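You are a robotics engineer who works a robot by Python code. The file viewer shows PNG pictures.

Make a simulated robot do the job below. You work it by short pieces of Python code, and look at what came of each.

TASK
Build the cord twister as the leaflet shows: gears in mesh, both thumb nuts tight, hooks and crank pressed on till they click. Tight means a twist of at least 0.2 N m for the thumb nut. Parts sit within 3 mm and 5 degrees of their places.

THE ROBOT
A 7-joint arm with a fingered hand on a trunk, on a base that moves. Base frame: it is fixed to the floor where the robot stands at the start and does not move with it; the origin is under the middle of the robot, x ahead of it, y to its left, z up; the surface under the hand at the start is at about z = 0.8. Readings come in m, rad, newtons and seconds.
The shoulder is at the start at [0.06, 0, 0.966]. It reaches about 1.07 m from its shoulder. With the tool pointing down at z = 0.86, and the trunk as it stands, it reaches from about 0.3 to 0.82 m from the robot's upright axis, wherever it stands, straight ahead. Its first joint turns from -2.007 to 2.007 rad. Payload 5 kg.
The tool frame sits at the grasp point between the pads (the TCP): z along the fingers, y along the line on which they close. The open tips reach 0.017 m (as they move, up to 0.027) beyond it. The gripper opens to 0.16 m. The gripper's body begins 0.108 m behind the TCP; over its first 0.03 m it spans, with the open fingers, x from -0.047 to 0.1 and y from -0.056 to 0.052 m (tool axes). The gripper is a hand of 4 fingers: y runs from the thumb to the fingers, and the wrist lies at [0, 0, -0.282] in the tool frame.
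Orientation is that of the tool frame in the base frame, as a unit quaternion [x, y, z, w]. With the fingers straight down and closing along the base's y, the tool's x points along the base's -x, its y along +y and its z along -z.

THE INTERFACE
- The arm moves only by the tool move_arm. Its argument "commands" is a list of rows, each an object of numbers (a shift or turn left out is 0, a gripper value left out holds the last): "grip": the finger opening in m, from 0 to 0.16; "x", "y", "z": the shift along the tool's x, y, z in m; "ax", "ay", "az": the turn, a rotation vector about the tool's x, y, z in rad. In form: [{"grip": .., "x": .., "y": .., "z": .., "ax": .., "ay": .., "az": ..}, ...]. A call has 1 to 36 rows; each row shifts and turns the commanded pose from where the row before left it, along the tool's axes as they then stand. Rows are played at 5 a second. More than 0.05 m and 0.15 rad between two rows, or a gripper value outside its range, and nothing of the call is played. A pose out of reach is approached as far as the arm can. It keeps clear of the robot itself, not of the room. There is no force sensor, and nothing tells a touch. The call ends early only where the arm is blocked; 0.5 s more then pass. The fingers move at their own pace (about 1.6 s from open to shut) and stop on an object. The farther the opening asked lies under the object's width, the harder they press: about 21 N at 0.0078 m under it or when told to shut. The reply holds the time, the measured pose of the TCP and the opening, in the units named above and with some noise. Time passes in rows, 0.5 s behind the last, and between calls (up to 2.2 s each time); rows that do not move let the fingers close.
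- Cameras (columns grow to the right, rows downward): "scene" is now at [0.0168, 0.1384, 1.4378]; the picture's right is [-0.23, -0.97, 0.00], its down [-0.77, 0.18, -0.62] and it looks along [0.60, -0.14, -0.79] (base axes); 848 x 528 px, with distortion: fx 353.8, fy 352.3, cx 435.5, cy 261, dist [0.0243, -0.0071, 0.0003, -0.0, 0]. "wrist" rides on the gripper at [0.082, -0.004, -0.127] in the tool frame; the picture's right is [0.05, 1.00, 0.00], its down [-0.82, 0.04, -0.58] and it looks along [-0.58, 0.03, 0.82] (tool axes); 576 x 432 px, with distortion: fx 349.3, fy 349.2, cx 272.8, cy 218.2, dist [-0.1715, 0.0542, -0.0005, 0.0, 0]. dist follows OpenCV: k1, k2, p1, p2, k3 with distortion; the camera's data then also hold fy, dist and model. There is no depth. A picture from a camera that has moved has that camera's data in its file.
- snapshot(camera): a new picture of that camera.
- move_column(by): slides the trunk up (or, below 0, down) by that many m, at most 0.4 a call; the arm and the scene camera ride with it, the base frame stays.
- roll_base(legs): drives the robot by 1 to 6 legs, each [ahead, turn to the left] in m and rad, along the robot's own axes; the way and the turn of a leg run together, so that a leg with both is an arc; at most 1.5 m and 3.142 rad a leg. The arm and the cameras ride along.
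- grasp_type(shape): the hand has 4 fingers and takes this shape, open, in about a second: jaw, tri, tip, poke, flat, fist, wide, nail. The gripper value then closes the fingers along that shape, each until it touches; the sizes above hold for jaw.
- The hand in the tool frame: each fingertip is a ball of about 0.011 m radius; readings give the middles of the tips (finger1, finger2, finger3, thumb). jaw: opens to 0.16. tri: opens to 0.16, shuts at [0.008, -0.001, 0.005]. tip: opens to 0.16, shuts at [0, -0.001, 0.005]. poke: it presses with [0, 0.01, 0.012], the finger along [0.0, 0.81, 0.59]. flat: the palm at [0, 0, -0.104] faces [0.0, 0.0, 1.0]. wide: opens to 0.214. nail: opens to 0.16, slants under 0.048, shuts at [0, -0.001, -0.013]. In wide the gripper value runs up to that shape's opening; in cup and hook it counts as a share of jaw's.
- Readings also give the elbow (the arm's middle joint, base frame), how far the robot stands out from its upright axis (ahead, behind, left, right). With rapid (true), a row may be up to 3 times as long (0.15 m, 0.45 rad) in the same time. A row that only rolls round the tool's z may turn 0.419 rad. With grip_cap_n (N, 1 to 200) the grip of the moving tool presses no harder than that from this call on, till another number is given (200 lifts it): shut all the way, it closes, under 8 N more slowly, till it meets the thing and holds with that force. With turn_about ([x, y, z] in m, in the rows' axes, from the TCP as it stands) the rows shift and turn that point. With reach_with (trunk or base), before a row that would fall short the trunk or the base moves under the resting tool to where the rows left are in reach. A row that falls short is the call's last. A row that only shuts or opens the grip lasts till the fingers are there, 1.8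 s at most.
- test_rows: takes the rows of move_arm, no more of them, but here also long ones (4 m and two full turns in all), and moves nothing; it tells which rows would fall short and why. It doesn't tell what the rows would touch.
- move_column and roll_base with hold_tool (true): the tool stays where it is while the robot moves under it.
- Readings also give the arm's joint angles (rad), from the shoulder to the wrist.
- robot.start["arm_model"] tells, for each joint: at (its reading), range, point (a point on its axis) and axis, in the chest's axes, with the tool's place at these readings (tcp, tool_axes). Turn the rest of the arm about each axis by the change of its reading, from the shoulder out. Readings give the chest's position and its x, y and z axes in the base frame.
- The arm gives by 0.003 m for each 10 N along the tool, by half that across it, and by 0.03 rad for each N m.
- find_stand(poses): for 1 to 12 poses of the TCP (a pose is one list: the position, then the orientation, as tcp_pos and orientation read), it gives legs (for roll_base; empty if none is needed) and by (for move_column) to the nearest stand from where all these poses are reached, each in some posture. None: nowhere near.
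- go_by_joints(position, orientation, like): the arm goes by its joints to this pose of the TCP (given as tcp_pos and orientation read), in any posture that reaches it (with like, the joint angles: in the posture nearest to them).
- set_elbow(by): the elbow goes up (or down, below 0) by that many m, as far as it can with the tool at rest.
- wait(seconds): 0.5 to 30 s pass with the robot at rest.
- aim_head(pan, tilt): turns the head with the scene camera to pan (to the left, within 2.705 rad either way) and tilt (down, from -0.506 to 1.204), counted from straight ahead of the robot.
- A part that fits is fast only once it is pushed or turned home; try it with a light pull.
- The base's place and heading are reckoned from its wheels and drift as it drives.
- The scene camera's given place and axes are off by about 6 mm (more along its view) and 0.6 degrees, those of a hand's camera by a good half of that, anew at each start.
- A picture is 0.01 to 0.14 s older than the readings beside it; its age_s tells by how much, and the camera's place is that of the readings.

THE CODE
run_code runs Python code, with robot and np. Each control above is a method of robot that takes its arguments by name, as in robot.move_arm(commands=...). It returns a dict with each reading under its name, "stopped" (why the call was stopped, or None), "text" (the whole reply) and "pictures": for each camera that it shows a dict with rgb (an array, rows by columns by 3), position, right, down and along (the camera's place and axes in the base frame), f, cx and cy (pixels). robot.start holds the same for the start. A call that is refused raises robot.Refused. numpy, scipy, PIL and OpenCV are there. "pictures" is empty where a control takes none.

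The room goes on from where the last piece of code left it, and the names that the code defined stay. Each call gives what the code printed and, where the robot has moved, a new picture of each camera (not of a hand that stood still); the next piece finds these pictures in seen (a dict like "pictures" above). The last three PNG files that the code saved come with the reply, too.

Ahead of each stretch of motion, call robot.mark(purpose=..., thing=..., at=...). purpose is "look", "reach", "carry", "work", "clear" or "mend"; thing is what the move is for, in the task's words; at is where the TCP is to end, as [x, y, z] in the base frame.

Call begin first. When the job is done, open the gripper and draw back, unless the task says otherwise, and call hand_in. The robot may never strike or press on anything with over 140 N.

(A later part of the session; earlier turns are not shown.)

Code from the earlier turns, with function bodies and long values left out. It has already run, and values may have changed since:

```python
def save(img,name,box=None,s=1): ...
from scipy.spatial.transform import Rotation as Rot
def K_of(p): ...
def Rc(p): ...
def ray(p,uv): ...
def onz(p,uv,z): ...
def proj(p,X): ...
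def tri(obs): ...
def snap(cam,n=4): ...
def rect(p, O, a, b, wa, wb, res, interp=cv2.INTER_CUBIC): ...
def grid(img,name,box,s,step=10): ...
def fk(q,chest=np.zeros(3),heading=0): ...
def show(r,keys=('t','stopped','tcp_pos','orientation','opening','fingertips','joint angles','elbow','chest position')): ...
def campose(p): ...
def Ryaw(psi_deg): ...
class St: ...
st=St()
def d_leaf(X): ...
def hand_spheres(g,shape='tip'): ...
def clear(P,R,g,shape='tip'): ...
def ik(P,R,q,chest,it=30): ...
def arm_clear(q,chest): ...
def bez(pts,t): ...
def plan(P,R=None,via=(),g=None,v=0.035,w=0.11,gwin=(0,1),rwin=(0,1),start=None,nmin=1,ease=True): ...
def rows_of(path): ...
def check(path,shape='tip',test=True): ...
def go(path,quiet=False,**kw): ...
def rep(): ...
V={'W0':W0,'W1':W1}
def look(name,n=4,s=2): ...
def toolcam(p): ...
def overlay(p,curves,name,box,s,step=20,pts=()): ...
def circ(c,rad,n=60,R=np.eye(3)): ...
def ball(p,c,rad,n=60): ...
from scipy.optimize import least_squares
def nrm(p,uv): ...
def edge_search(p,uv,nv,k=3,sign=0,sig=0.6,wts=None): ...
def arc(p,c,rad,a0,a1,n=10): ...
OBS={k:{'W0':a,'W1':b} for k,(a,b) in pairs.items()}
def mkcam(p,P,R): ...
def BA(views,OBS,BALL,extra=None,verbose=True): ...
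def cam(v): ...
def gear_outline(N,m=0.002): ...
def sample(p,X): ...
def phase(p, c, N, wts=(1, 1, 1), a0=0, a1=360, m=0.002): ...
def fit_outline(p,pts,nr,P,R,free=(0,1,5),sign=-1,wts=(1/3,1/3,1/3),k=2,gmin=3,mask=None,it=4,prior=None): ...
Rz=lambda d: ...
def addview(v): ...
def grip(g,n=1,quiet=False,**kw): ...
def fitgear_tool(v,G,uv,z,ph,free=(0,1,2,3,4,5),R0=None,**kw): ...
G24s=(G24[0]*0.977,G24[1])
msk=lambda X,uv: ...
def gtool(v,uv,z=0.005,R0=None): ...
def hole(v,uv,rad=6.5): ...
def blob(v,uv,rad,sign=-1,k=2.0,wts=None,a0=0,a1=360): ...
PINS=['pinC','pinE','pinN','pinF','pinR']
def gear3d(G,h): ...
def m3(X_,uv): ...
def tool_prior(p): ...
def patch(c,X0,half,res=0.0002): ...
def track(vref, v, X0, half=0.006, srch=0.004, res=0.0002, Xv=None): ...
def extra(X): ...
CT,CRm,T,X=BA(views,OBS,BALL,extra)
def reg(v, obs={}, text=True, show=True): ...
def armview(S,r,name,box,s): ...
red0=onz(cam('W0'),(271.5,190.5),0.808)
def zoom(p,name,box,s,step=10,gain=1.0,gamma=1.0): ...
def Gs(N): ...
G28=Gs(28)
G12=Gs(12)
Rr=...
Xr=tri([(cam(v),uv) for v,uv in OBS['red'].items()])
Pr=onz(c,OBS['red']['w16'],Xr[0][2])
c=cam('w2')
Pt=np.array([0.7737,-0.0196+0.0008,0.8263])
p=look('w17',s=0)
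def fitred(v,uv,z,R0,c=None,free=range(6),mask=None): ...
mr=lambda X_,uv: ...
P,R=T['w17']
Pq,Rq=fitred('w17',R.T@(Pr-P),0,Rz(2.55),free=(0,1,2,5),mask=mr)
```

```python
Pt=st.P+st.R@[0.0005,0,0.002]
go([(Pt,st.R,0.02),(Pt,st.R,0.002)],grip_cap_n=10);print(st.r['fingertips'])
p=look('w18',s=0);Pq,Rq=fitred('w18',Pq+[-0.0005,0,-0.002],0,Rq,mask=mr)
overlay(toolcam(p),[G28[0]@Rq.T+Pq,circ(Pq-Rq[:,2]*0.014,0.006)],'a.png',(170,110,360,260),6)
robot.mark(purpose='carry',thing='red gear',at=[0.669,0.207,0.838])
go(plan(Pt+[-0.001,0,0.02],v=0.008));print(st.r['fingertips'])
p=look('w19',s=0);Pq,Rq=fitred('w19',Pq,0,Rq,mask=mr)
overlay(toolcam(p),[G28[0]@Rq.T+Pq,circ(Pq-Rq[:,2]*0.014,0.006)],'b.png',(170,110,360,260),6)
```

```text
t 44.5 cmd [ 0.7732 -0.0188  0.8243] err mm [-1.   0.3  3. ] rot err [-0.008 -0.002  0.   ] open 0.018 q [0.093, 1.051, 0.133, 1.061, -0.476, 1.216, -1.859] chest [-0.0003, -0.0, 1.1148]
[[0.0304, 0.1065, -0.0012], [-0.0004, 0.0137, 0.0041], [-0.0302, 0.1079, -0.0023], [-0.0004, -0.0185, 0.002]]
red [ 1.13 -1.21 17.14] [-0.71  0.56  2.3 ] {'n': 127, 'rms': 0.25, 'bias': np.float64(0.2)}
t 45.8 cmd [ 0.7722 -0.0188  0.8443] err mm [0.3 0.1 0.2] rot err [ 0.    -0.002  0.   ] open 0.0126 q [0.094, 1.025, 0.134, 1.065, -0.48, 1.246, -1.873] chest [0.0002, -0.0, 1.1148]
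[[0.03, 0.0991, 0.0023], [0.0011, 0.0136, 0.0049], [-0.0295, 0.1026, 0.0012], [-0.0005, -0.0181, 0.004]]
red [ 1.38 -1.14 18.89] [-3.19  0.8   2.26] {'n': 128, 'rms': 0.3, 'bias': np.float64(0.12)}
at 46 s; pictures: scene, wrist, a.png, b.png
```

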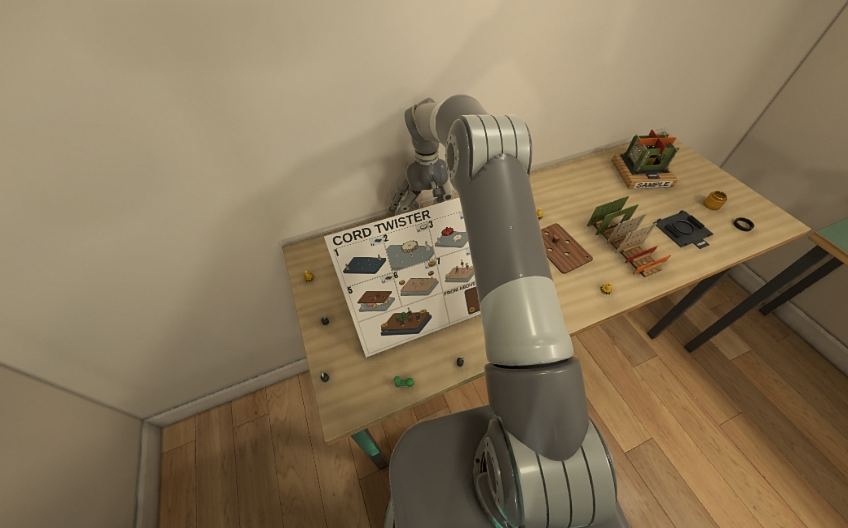

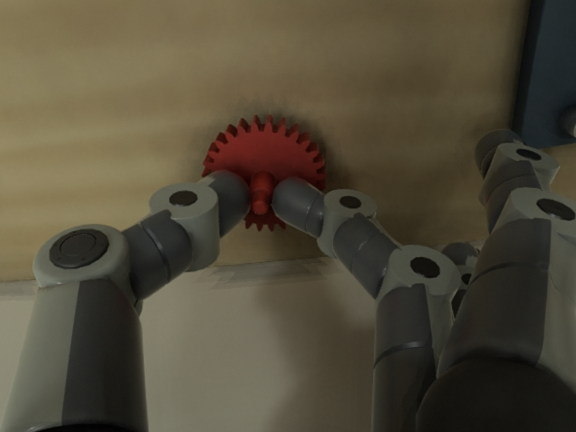

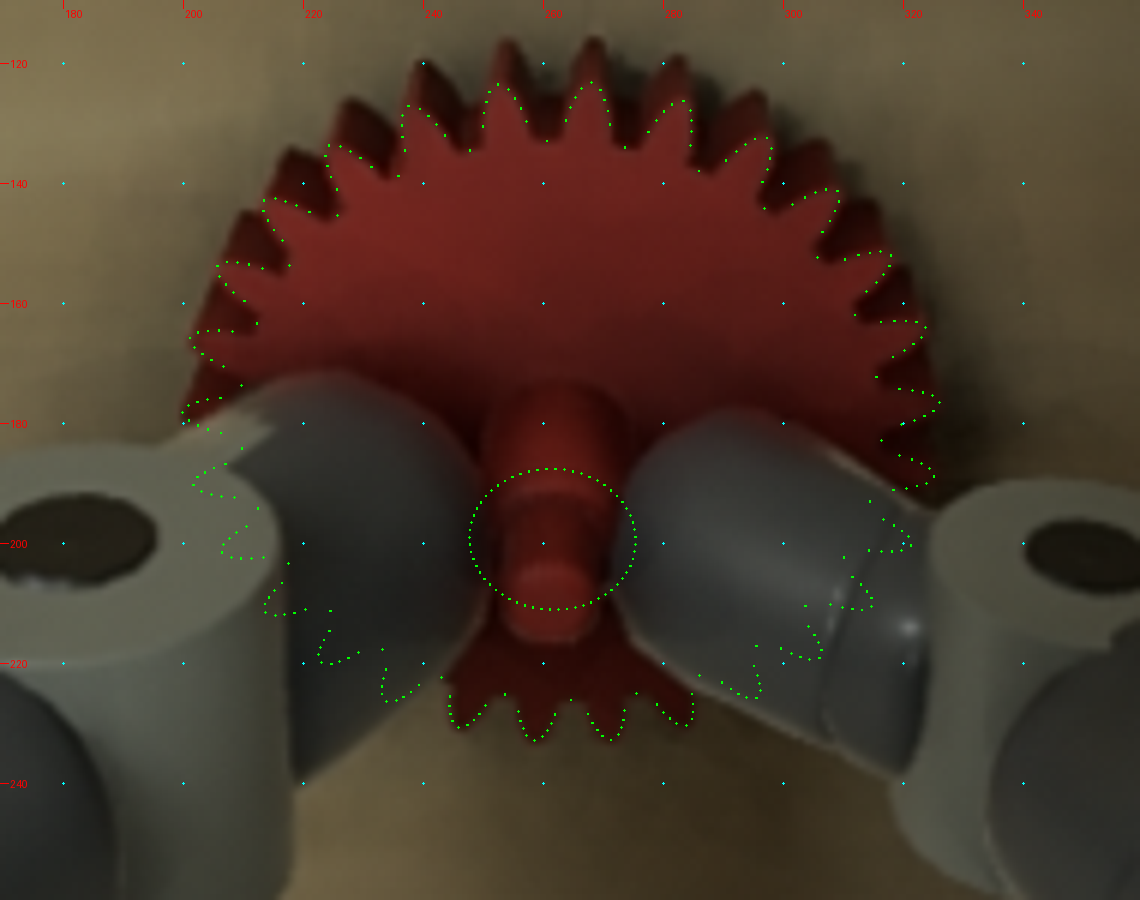

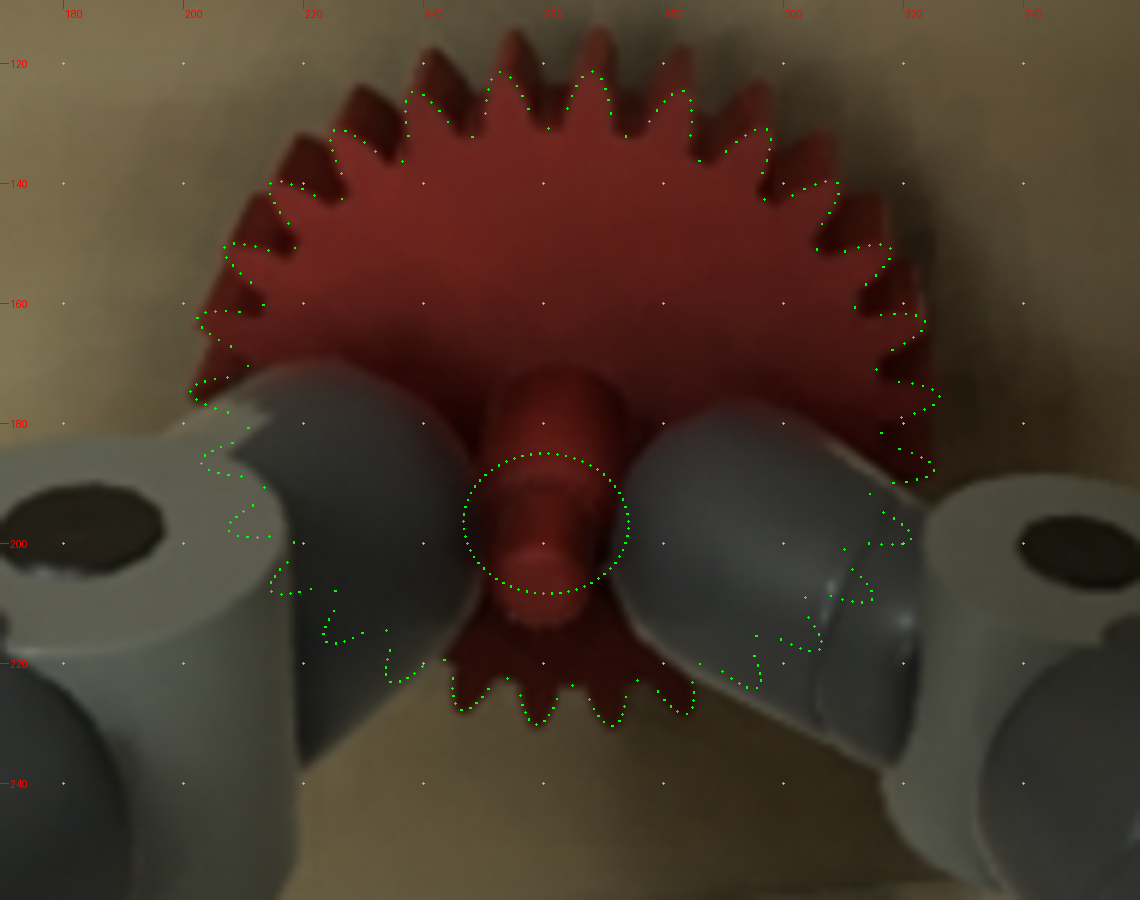

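```python
def level(Rq,psi):
    # tool orientation of heading psi that makes the held part's axis (Rq[:,2], tool frame) point straight down
    a=Rq[:,2];v=np.cross(a,[0,0,1]);return Ryaw(psi)@Rot.from_rotvec(v/np.linalg.norm(v)*np.arcsin(np.linalg.norm(v))).as_matrix()
def obs15(v,d,rad):
    return {k:blob(v,proj(cam(v),X[k]),rad)[0] for k in d}
reg('w15');reg('w15',obs15('w15',['pinE','pinN','pinF','pinR'],5))
def fitwhite(v,mask=None,ph=-7.3):
    c=cam(v);P,R,info=fit_outline(c,*G24s,[*X['pinC'][:2],0.8218],Rz(ph),free=(0,1,5),k=2,mask=mask);a=Rot.from_matrix(R).as_rotvec(degrees=True)[2];print('white',P,round(a,2),info);return a
phw=fitwhite('w15')
Rt=level(Rq,-9.55);b=Pq+Rq[:,2]*0.01
Pt=X['pinR']+[0,0,0.016]-Rt@b
path=plan(Pt,Rt,via=[(0.76,0.0,0.92),(0.68,0.19,0.925)],v=0.025)
print(Pt,[np.round(p_[0],3).tolist() for p_ in path]);check(path,test=False)
```

```text
reg ['t0', 't1', 't2'] shift mm [-0.27 -0.15  0.03 -0.06  0.08 -0.01] res [-0.   0.   0.1 -0.  -0.1  0. ] pose-cmd [-0.18  0.83  0.05]
reg ['pinE', 'pinN', 'pinF', 'pinR', 't0', 't1', 't2'] shift mm [-0.2  -0.12  0.13 -0.2   0.05  0.43] res [ 0.1  0.5 -0.2  0.3  0.6 -0.2 -0.5  0.1 -0.  -0.2  0.1 -0.2 -0.  -0.2] pose-cmd [-0.11  0.85  0.15]
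white [0.6817 0.1567 0.8218] -7.22 {'n': 240, 'rms': 0.12, 'bias': np.float64(0.3)}
[0.6703 0.209  0.8638] [[0.771, -0.016, 0.852], [0.768, -0.01, 0.862], [0.763, -0.001, 0.873], [0.757, 0.013, 0.883], [0.749, 0.03, 0.891], [0.74, 0.049, 0.898], [0.731, 0.07, 0.903], [0.722, 0.091, 0.905], [0.713, 0.113, 0.906], [0.704, 0.134, 0.904], [0.695, 0.154, 0.901], [0.687, 0.172, 0.896], [0.68, 0.187, 0.889], [0.675, 0.198, 0.88], [0.672, 0.206, 0.871], [0.67, 0.209, 0.864]]
rows 16 min clear leaf,wall,arm,-ikerr [ 0.0552  0.0184  0.0894 -0.    ] q end [-0.29  0.83  0.1   1.39 -0.46  1.12 -1.25] q7 range [-1.87 -1.25]
at 46 s; pictures: none, as the robot has not moved
```

```python
path=plan(Pt,Rt,via=[(0.76,0.0,0.90),(0.68,0.19,0.905)],v=0.025)
go(path);print(st.r['fingertips']);p=look('w20')
Pq,Rq=fitred('w20',Pq,0,Rq,mask=mr)
reg('w20');c=cam('w20')
overlay(c,[circ(X[k],0.003,20) for k in PINS]+[circ(X[k],0.002,20) for k in ('studN','studF')],'a.png',(60,20,400,260),4)
```

```text
t 49.3 cmd [0.6703 0.209  0.8638] err mm [-0.   0.1  0.2] rot err [ 0.0026 -0.002   0.0005] open 0.0106 q [-0.281, 0.827, 0.11, 1.389, -0.464, 1.114, -1.253] chest [0.0001, -0.0, 1.1148]
[[0.0303, 0.1011, 0.0013], [0.0011, 0.0136, 0.0049], [-0.0303, 0.1008, 0.0003], [-0.0005, -0.0181, 0.004]]
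red [ 1.7  -0.7  18.56] [-2.89  0.33  2.33] {'n': 125, 'rms': 0.41, 'bias': np.float64(0.07)}
reg ['t0', 't1', 't2'] shift mm [-0.6  -0.26 -0.21  0.12  0.12 -0.23] res [-0.1  0.1  0.  -0.   0.  -0.1] pose-cmd [-0.29 -0.07 -0.39]
at 49 s; pictures: scene, wrist, w20.png, a.png
```

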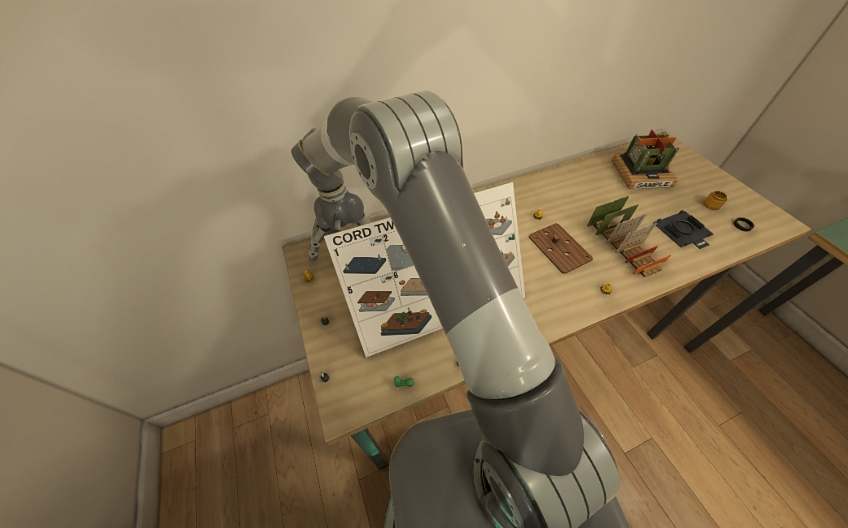

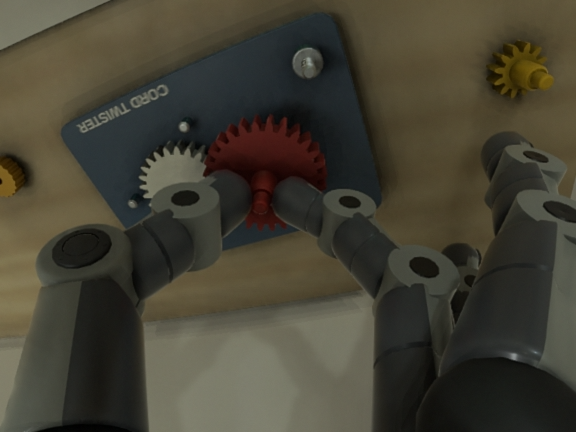

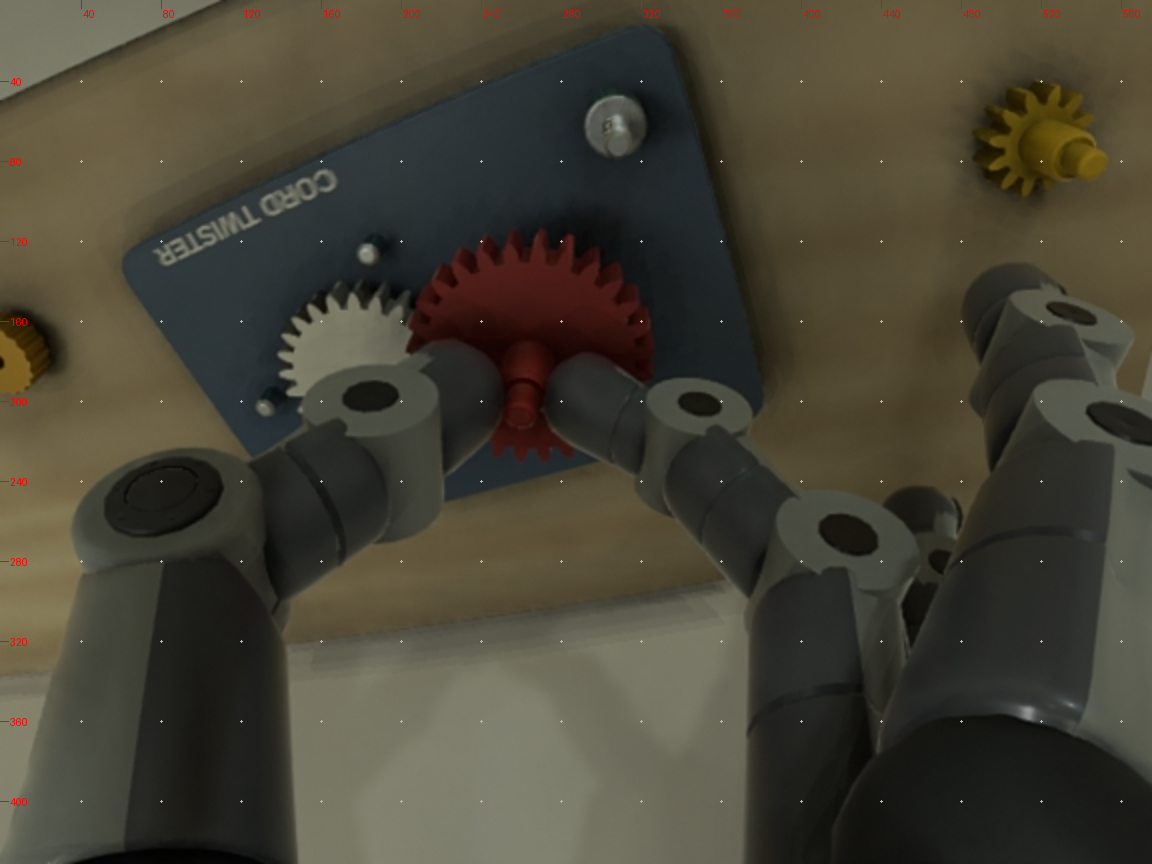

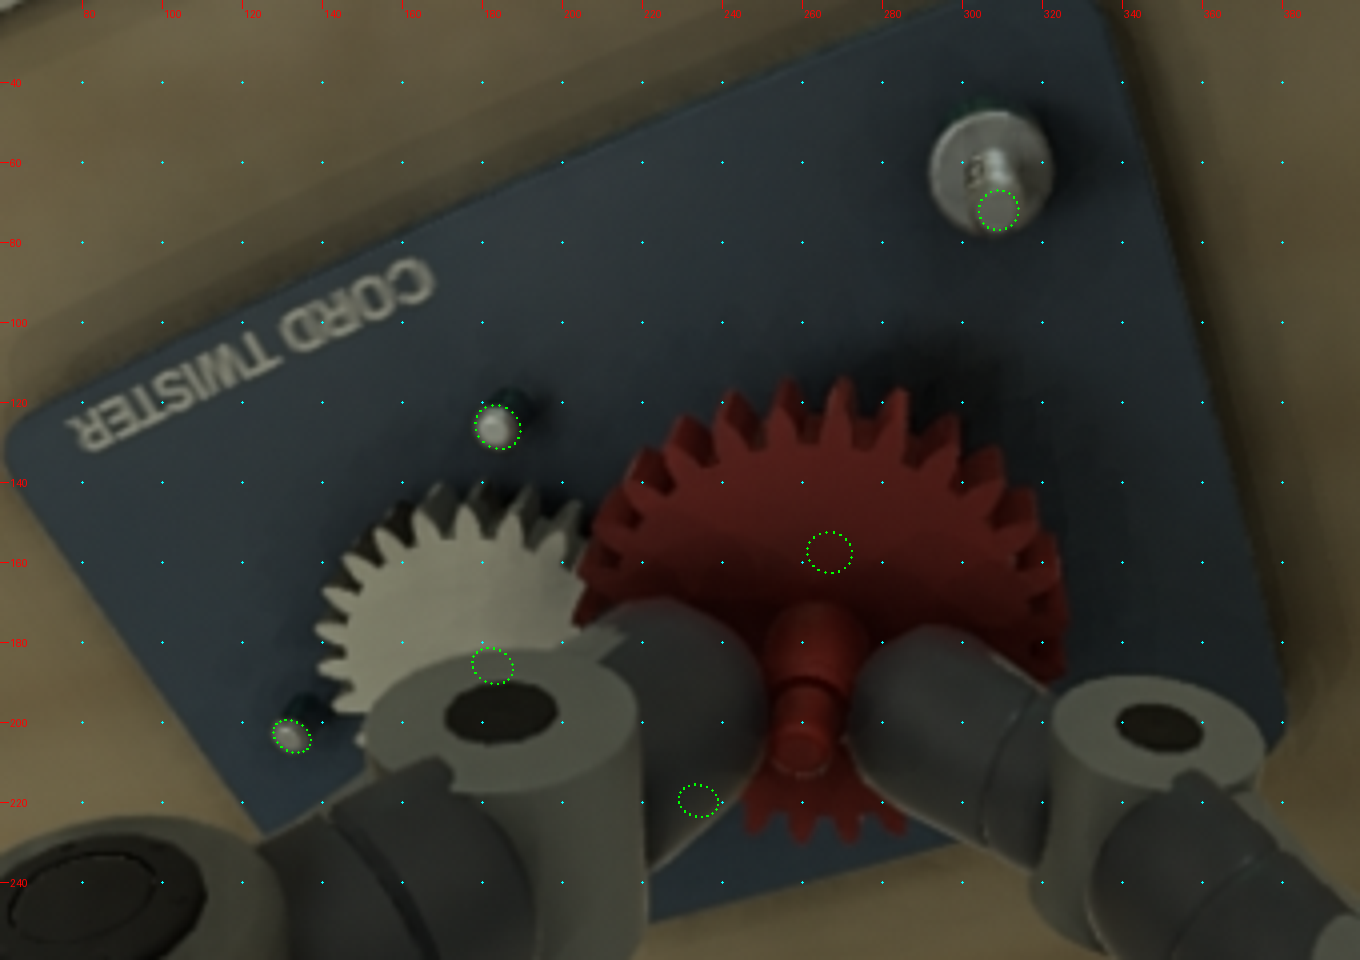

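```python
def fit_multi(p,groups,P,R,free=range(6),k=1.5,it=6,prior=None):
    # groups: (pts,normals,sign,weights,mask); each with its own edge bias
    P=np.array(P,float);free=list(free)
    for i in range(it):
        D=[]
        for pts,nr,sign,wts,mask in groups:
            Xw=pts@R.T+P;uv=proj(p,Xw);u2=proj(p,(pts+1e-4*nr)@R.T+P)
            tg=proj(p,(pts+1e-4*np.cross([0,0,1],nr))@R.T+P)-uv;tg/=np.linalg.norm(tg,axis=1,keepdims=True)
            nv=np.c_[tg[:,1],-tg[:,0]];nv*=np.sign(((u2-uv)*nv).sum(1))[:,None]
            e,g,s=edge_search(p,uv,nv,k,sign,wts=wts);ok=(g>1.5)&mask(Xw-P,uv)
            D.append((pts[ok],e[ok],nv[ok]))
        def ap(x):
            y=np.zeros(6);y[free]=x[:len(free)];return P+y[:3],Rot.from_rotvec(y[3:]).as_matrix()@R
        def f(x):
            P2,R2=ap(x);o=[((proj(p,a@R2.T+P2)-e)*nv).sum(1)+x[len(free)+j] for j,(a,e,nv) in enumerate(D)]+[(x[len(free):]-0.25)*2]
            if prior: o.append(prior(P2,R2))
            return np.concatenate(o)
        so=least_squares(f,np.zeros(len(free)+len(D)),loss='soft_l1',f_scale=0.3,x_scale=np.r_[[0.001 if j<3 else 0.02 for j in free],np.ones(len(D))])
        P,R=ap(so.x)
    return P,R,dict(n=[len(d[0]) for d in D],rms=round(float(np.sqrt(np.mean(so.fun**2))),2),bias=np.round(so.x[len(free):],2)),np.concatenate([d[0] for d in D])
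def tipsonly(G,h,d=0.0013):
    rad=np.hypot(G[0][:,0],G[0][:,1]);b=rad>rad.max()-d;return G[0][b]+[0,0,h],G[1][b]
def fitred2(v,P,R):
    gr=[(*G28,-1,(1,0,0),lambda X_,uv:X_[:,0]>0.016),(*G28,-1,(1,-0.5,-0.5),lambda X_,uv:(X_[:,0]<-0.02)&(np.abs(X_[:,1])<0.011)),(*tipsonly(G28,0.010),-1,(1,-0.5,-0.5),lambda X_,uv:X_[:,0]>0.019)]
    P,R,info,used=fit_multi(toolcam(V[v]),gr,P,R);print(v,np.round(P*1e3,2),np.round(Rot.from_matrix(R).as_rotvec(degrees=True),2),info,'bottom',np.round((P+R[:,2]*0.01)*1e3,2));return P,R,used
for v in ('w17','w19','w20'): Pq2,Rq2,used=fitred2(v,Pq if v!='w17' else Pq+[-0.0007,0,0],Rq if v!='w17' else Rz(2.6))
Pq,Rq=Pq2,Rq2
overlay(toolcam(p),[used@Rq.T+Pq,circ(Pq-Rq[:,2]*0.0225,0.0022,30,Rq),circ(Pq,0.006,40,Rq)],'a.png',(190,105,340,245),8)
ob={k:blob('w20',proj(cam('w20'),X[k]),5)[0] for k in ('pinN','pinE')};ob['studN']=(309,72)
P,R=reg('w20',ob)
def status(v,Pq,Rq,pin,N,h=0.01):
    P,R=T[v];b=P+R@(Pq+Rq[:,2]*h);d=X[pin]-b;ax=R@Rq[:,2];t=R@Rq[:,0];hd=np.degrees(np.arctan2(t[1],t[0]))
    to=np.degrees(np.arctan2(*(X[pin]-X['pinC'])[1::-1]));gap=(phw+7.5-to+7.5)%15-7.5
    want=to+180-gap*24/N;pitch=360/N;e=(want-hd+pitch/2)%pitch-pitch/2
    print('pin-bottom mm',np.round(d*1e3,2),'axis',np.round(ax,4),'gap off',round(gap,2),'turn needed',round(e,2));return d,e,ax
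d,e,ax=status('w20',Pq,Rq,'pinR',28)
```

```text
w17 [ 0.51 -0.54 18.84] [ 0.05 -0.06  2.65] {'n': [85, 35, 33], 'rms': 0.32, 'bias': array([0.46, 0.01, 0.04])} bottom [ 0.5  -0.55 28.84]
w19 [ 0.64 -1.1  19.79] [-2.48  0.13  2.25] {'n': [84, 34, 34], 'rms': 0.31, 'bias': array([ 0.39, -0.26,  0.2 ])} bottom [ 0.66 -0.67 29.78]
w20 [ 1.   -0.73 19.56] [-3.14  0.24  2.26] {'n': [81, 35, 35], 'rms': 0.28, 'bias': array([0.33, 0.08, 0.25])} bottom [ 1.03 -0.18 29.54]
reg ['pinN', 'pinE', 'studN', 't0', 't1', 't2'] shift mm [-0.56 -0.15 -0.21  0.1   0.56  0.02] res [ 0.5  0.1  0.3 -0.  -0.1  0.  -0.3  0.  -0.2 -0.1 -0.1 -0.2] pose-cmd [-0.25  0.04 -0.38]
pin-bottom mm [ -0.28  -0.4  -14.93] axis [ 0.009   0.0004 -1.    ] gap off 0.75 turn needed -0.12
at 49 s; pictures: a.png
```

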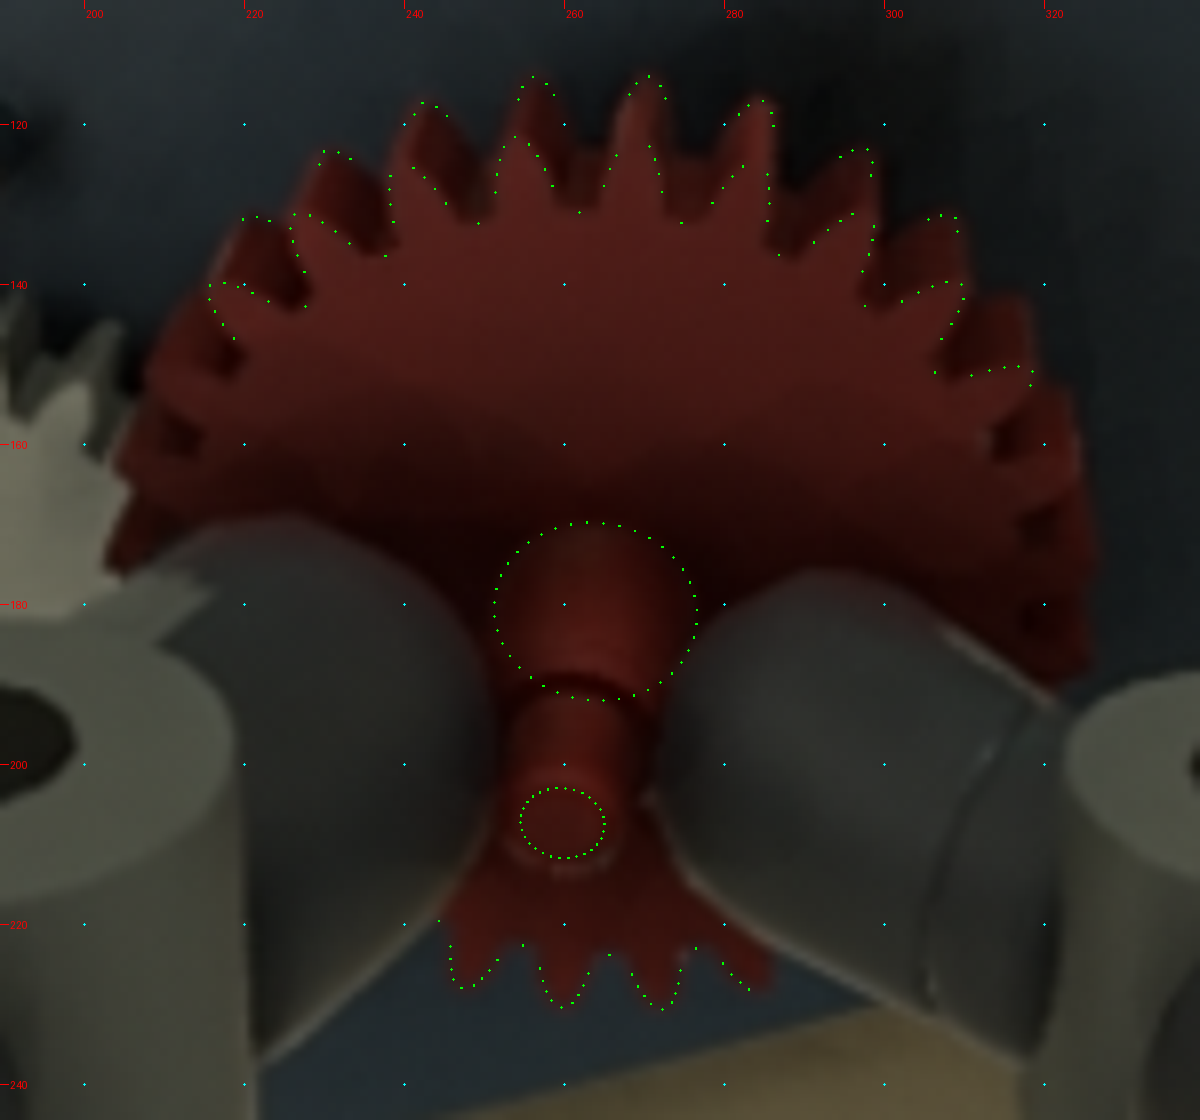

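```python
P=st.P+[0,-0.0004,0]
go([(P+[0,0,-z],st.R,st.g) for z in (0.003,0.007,0.010,0.012,0.014,0.0155,0.017,0.0185)]);print(st.r['fingertips']);p=look('w21',s=0)
Pq,Rq,used=fitred2('w21',Pq,Rq)
def regb(v,names=('pinN','pinE'),stud=True,rad=5.5):
    reg(v,show=False);c=cam(v)
    ob={k:blob(v,proj(c,X[k]),rad)[0] for k in names}
    return reg(v,ob)
regb('w21');status('w21',Pq,Rq,'pinR',28)
grid(p['rgb'],'a.png',(100,40,400,260),4.5,20)
```

```text
t 51.2 cmd [0.6703 0.2086 0.8453] err mm [-0.2  1.6  0.9] rot err [ 0.0028 -0.      0.0004] open 0.0106 q [-0.281, 0.855, 0.11, 1.391, -0.459, 1.079, -1.239] chest [0.0, -0.0, 1.1148]
[[0.0303, 0.1011, 0.0013], [0.0011, 0.0136, 0.0049], [-0.0303, 0.1008, 0.0003], [-0.0005, -0.0181, 0.004]]
w21 [ 1.16 -0.88 19.7 ] [-2.65  1.17  2.24] {'n': [85, 35, 33], 'rms': 0.24, 'bias': array([0.34, 0.18, 0.15])} bottom [ 1.35 -0.42 29.69]
reg ['pinN', 'pinE', 't0', 't1', 't2'] shift mm [-0.19 -0.17 -0.37  0.03  0.94  1.13] res [ 0.1  0.   1.2 -0.3 -0.2  0.1 -0.2  0.  -0.2  0. ] pose-cmd [ 0.05  0.46 -0.37]
pin-bottom mm [-0.19 -0.22  3.69] axis [-0.0099 -0.0055 -0.9999] gap off 0.75 turn needed -0.14
at 51 s; pictures: scene, wrist, a.png
```

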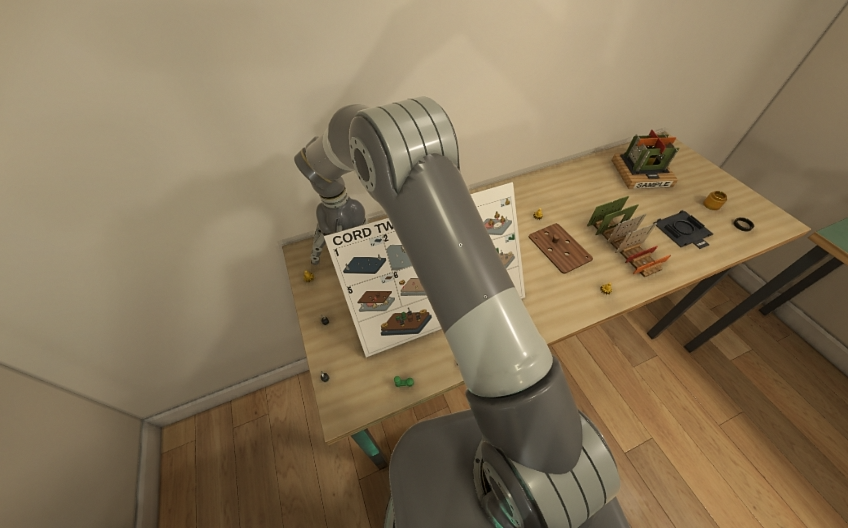

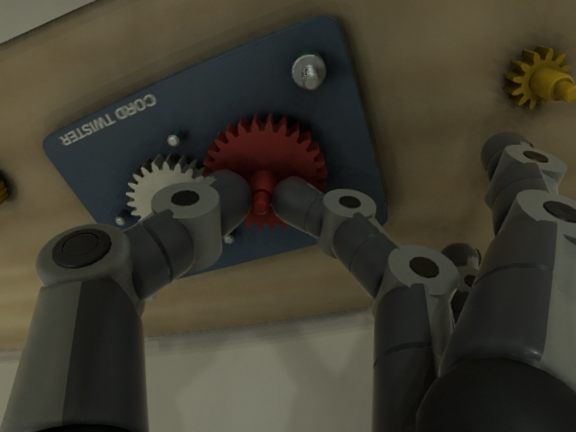

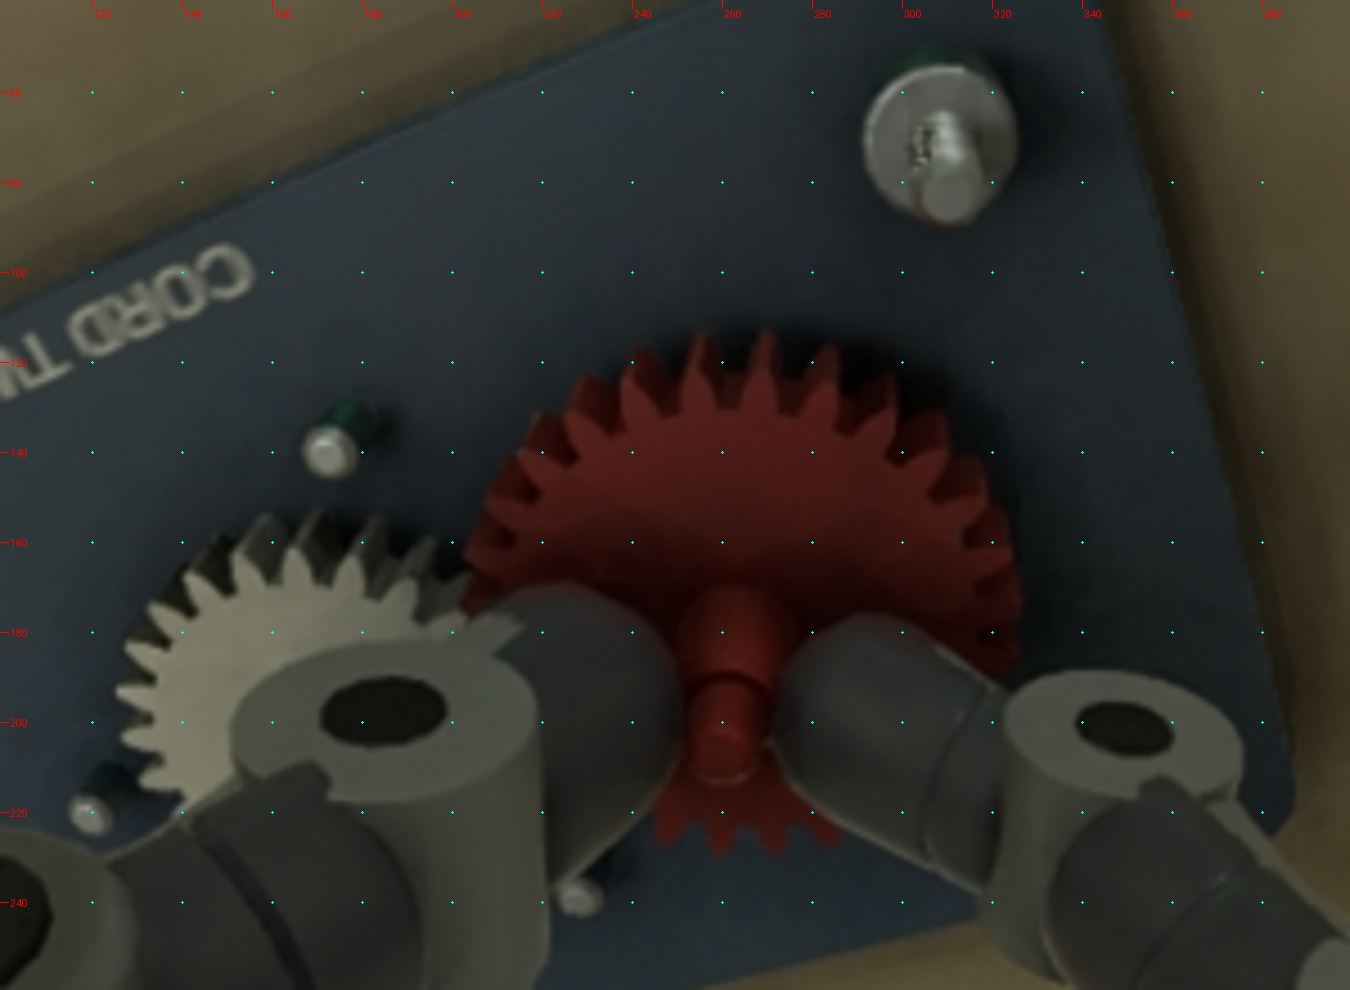

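```python
P=st.P+[0,0,-0.003]
go([(st.P+[0,0,-0.0015],st.R,st.g),(P,st.R,st.g)],quiet=True)
robot.mark(purpose='clear',thing='red gear',at=[0.668,0.215,0.885])
go([(P,st.R,0.028)],grip_cap_n=200);print(st.r['fingertips'])
go(plan([0.669,0.212,0.885],Ryaw(-9),v=0.02));print(st.r['fingertips']);p=look('w22')
regb('w22',('pinN','pinE'),rad=4.7);c=cam('w22')
phw=fitwhite('w22',mask=lambda X_,uv:(uv[:,1]<165)&(uv[:,0]<215))
Pq_,Rq_=fitred('w22',[*X['pinR'][:2],0.8218],0,Rz(283.9),c=c,free=(0,1,2,5),mask=lambda X_,uv:(uv[:,1]<165)&(uv[:,0]>230))
grid(p['rgb'],'a.png',(130,60,340,200),6.5,20)
```

```text
t 53.4 cmd [0.6703 0.2086 0.8423] err mm [ 1.4  1.4 -1.7] rot err [ 0.0026 -0.002   0.0005] open 0.0268 q [-0.281, 0.86, 0.11, 1.391, -0.457, 1.072, -1.236] chest [0.0001, 0.0001, 1.1148]
[[0.03, 0.1243, -0.0143], [-0.0003, 0.0241, 0.0054], [-0.0304, 0.1167, -0.0082], [0.0003, -0.0257, 0.004]]
t 54.4 cmd [0.669 0.212 0.885] err mm [-0.7  0.3 -1.4] rot err [-0.0041 -0.0017 -0.0011] open 0.0269 q [-0.243, 0.787, 0.145, 1.407, -0.435, 1.119, -1.297] chest [0.0001, 0.0001, 1.1148]
[[0.0303, 0.1227, -0.0129], [-0.0003, 0.0241, 0.0054], [-0.0301, 0.1206, -0.0113], [0.0003, -0.0257, 0.004]]
reg ['pinN', 'pinE', 't0', 't1', 't2'] shift mm [-0.46  0.42 -0.07  0.17  0.34  0.9 ] res [-0.1 -0.   0.8  0.2 -0.2 -0.  -0.  -0.1 -0.1 -0.1] pose-cmd [-0.98  0.66 -0.66]
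white [0.6817 0.157  0.8218] -7.19 {'n': 90, 'rms': 0.13, 'bias': np.float64(0.34)}
red [668.72 207.61 822.05] [  0.     0.   -75.63] {'n': 113, 'rms': 0.25, 'bias': np.float64(0.29)}
at 54 s; pictures: scene, wrist, w22.png, a.png
```

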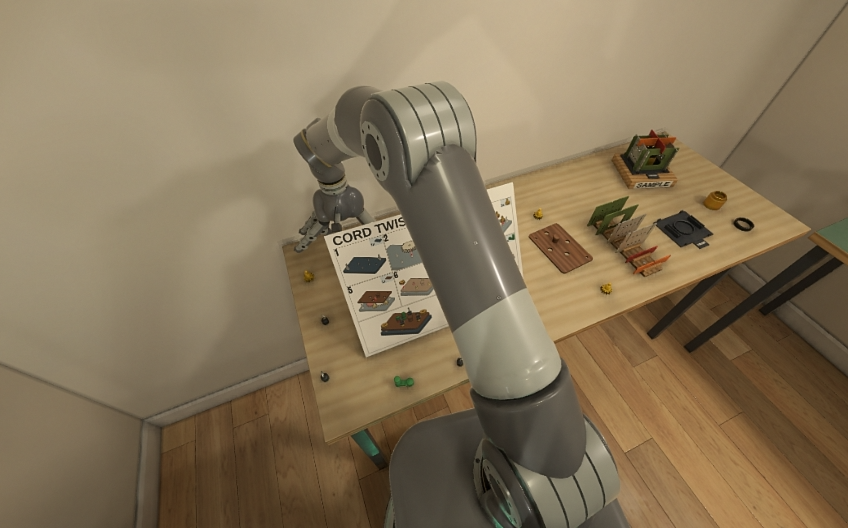

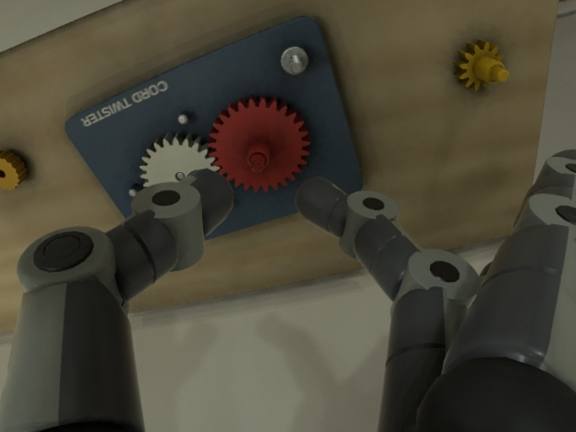

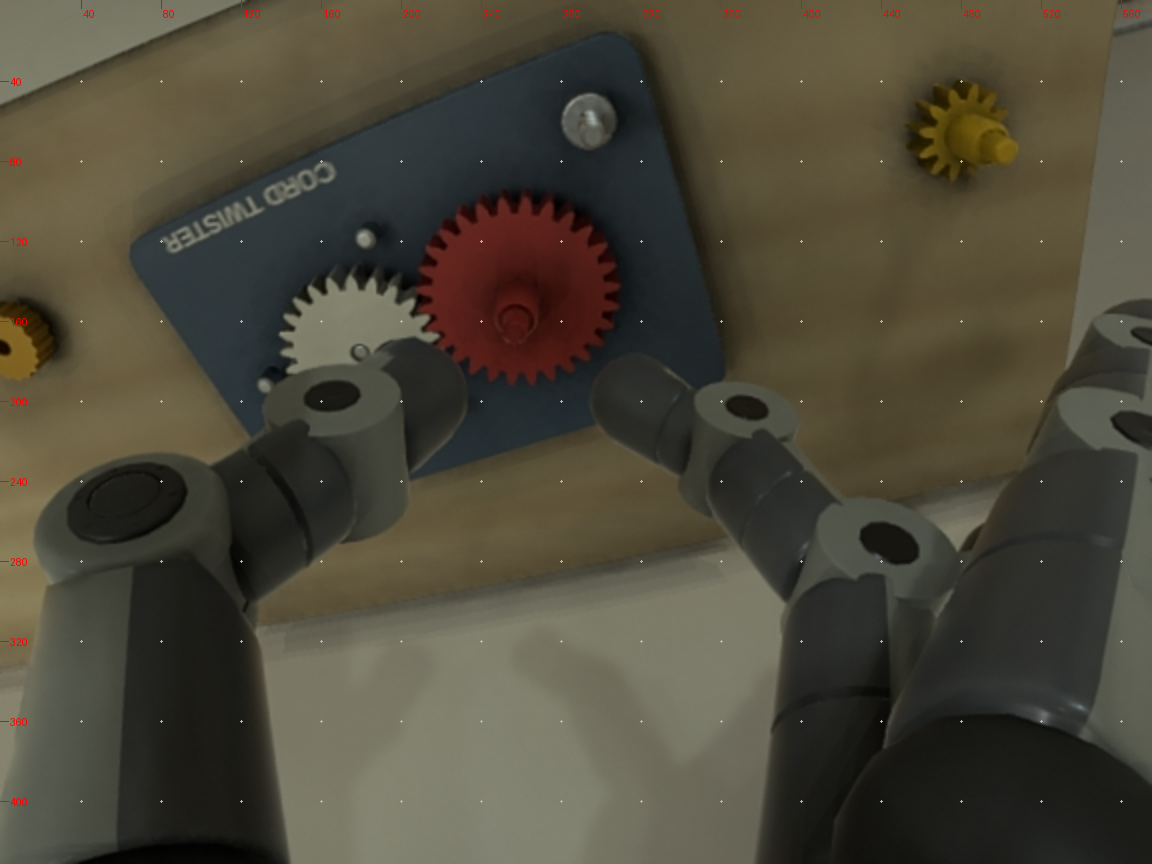

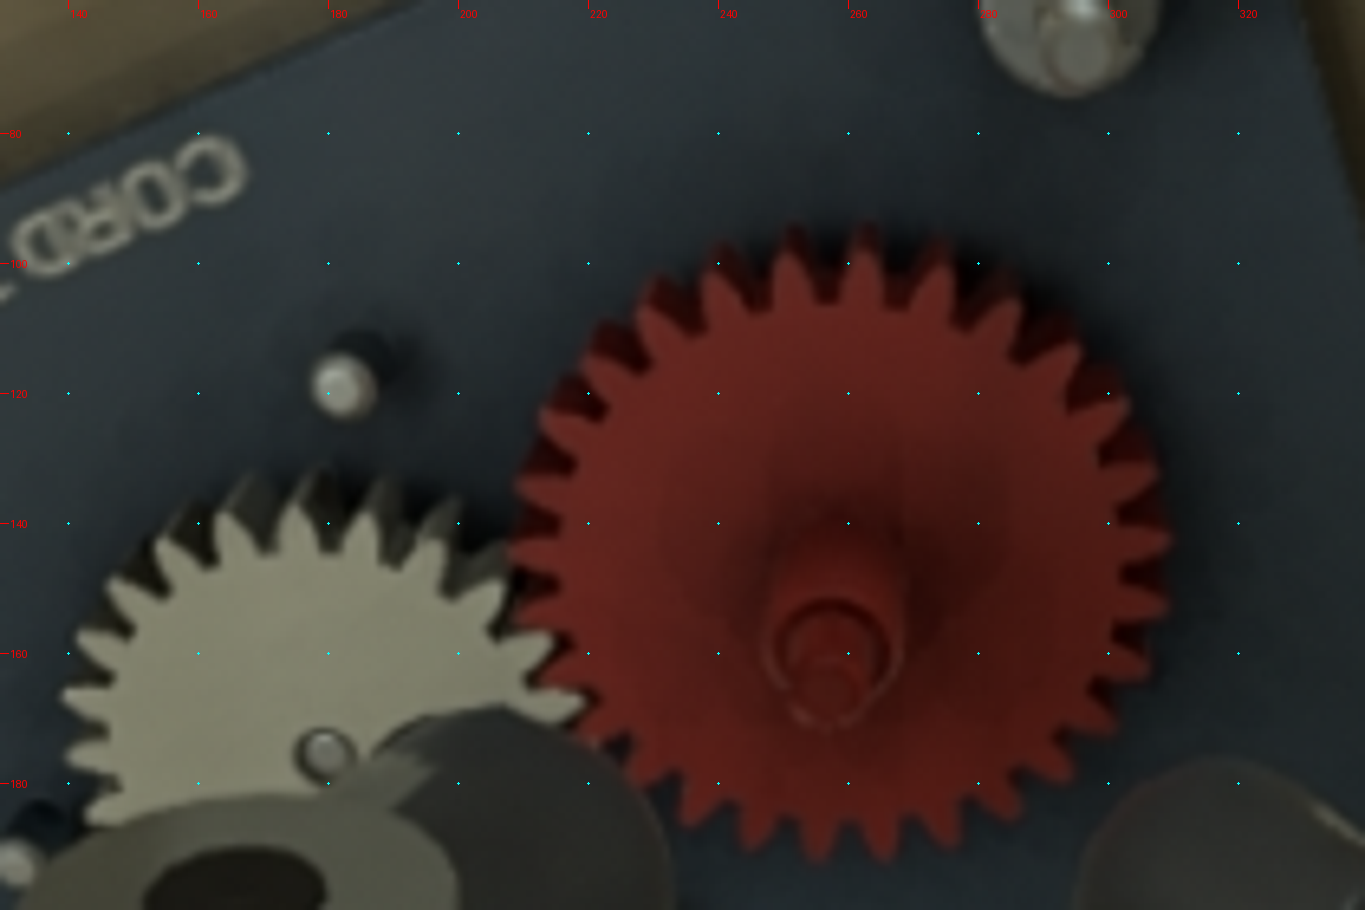

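```python
YW=(0.6,0.4,-1.0)
def fitpin_table(v,P0,ph=None,free=(0,1,2,5),show=True):
    c=cam(v);P0=np.array(P0,float)
    if ph is None: ph=phase(c,P0,12,wts=(1,1,0))[0]
    d=(P0-c['position'])[:2];d/=np.linalg.norm(d)
    def m(X_,uv):
        lat=np.abs(X_[:,0]*d[1]-X_[:,1]*d[0]);return ~((X_[:,:2]@d>0)&(lat<0.008))
    P,R,info,used=fit_multi(c,[(*G12,-1,(0.7,0.5,-0.7),m)],P0,Rz(ph),free=free,k=2)
    a=Rot.from_matrix(R).as_rotvec(degrees=True)[2]
    if show: print(v,np.round(P,4),round(a,2),info)
    return P,a
o=[]
for v in ('w20','w22'):
    P,a=fitpin_table(v,[0.6328,0.3378,0.809],free=(0,1,5));o.append((cam(v),proj(cam(v),P)))
    P2,a2=fitpin_table(v,P,a)
print(tri(o))
c=cam('w20');P,a=fitpin_table('w20',P,a,free=(0,1,5))
overlay(c,[G12[0]@Rz(a).T+P,circ(P,0.006),circ(P+[0,0,0.014],0.006),circ(P+[0,0,0.0225],0.0025)],'a.png',(475,30,565,110),12)
c=cam('w22');P,a=fitpin_table('w22',P,a,free=(0,1,5))
overlay(c,[G12[0]@Rz(a).T+P,circ(P,0.006),circ(P+[0,0,0.014],0.006),circ(P+[0,0,0.0225],0.0025)],'b.png',(440,30,530,110),12)
PL,aL=P,a
```

```text
w20 [0.634  0.3397 0.809 ] -4.53 {'n': [90], 'rms': 0.27, 'bias': array([0.38])}
w20 [0.6332 0.3378 0.8121] -4.5 {'n': [91], 'rms': 0.27, 'bias': array([0.21])}
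w22 [0.6329 0.3371 0.809 ] 10.16 {'n': [52], 'rms': 0.79, 'bias': array([0.24])}
w22 [0.633  0.3373 0.8087] 10.2 {'n': [52], 'rms': 0.78, 'bias': array([0.23])}
(array([0.6236, 0.3142, 0.85  ]), [array([ 0.1, -0.2]), array([-0.1,  0.1])])
w20 [0.6334 0.3368 0.809 ] 10.78 {'n': [48], 'rms': 0.67, 'bias': array([0.33])}
w22 [0.6333 0.337  0.809 ] 10.48 {'n': [50], 'rms': 0.81, 'bias': array([0.26])}
at 54 s; pictures: a.png, b.png
```

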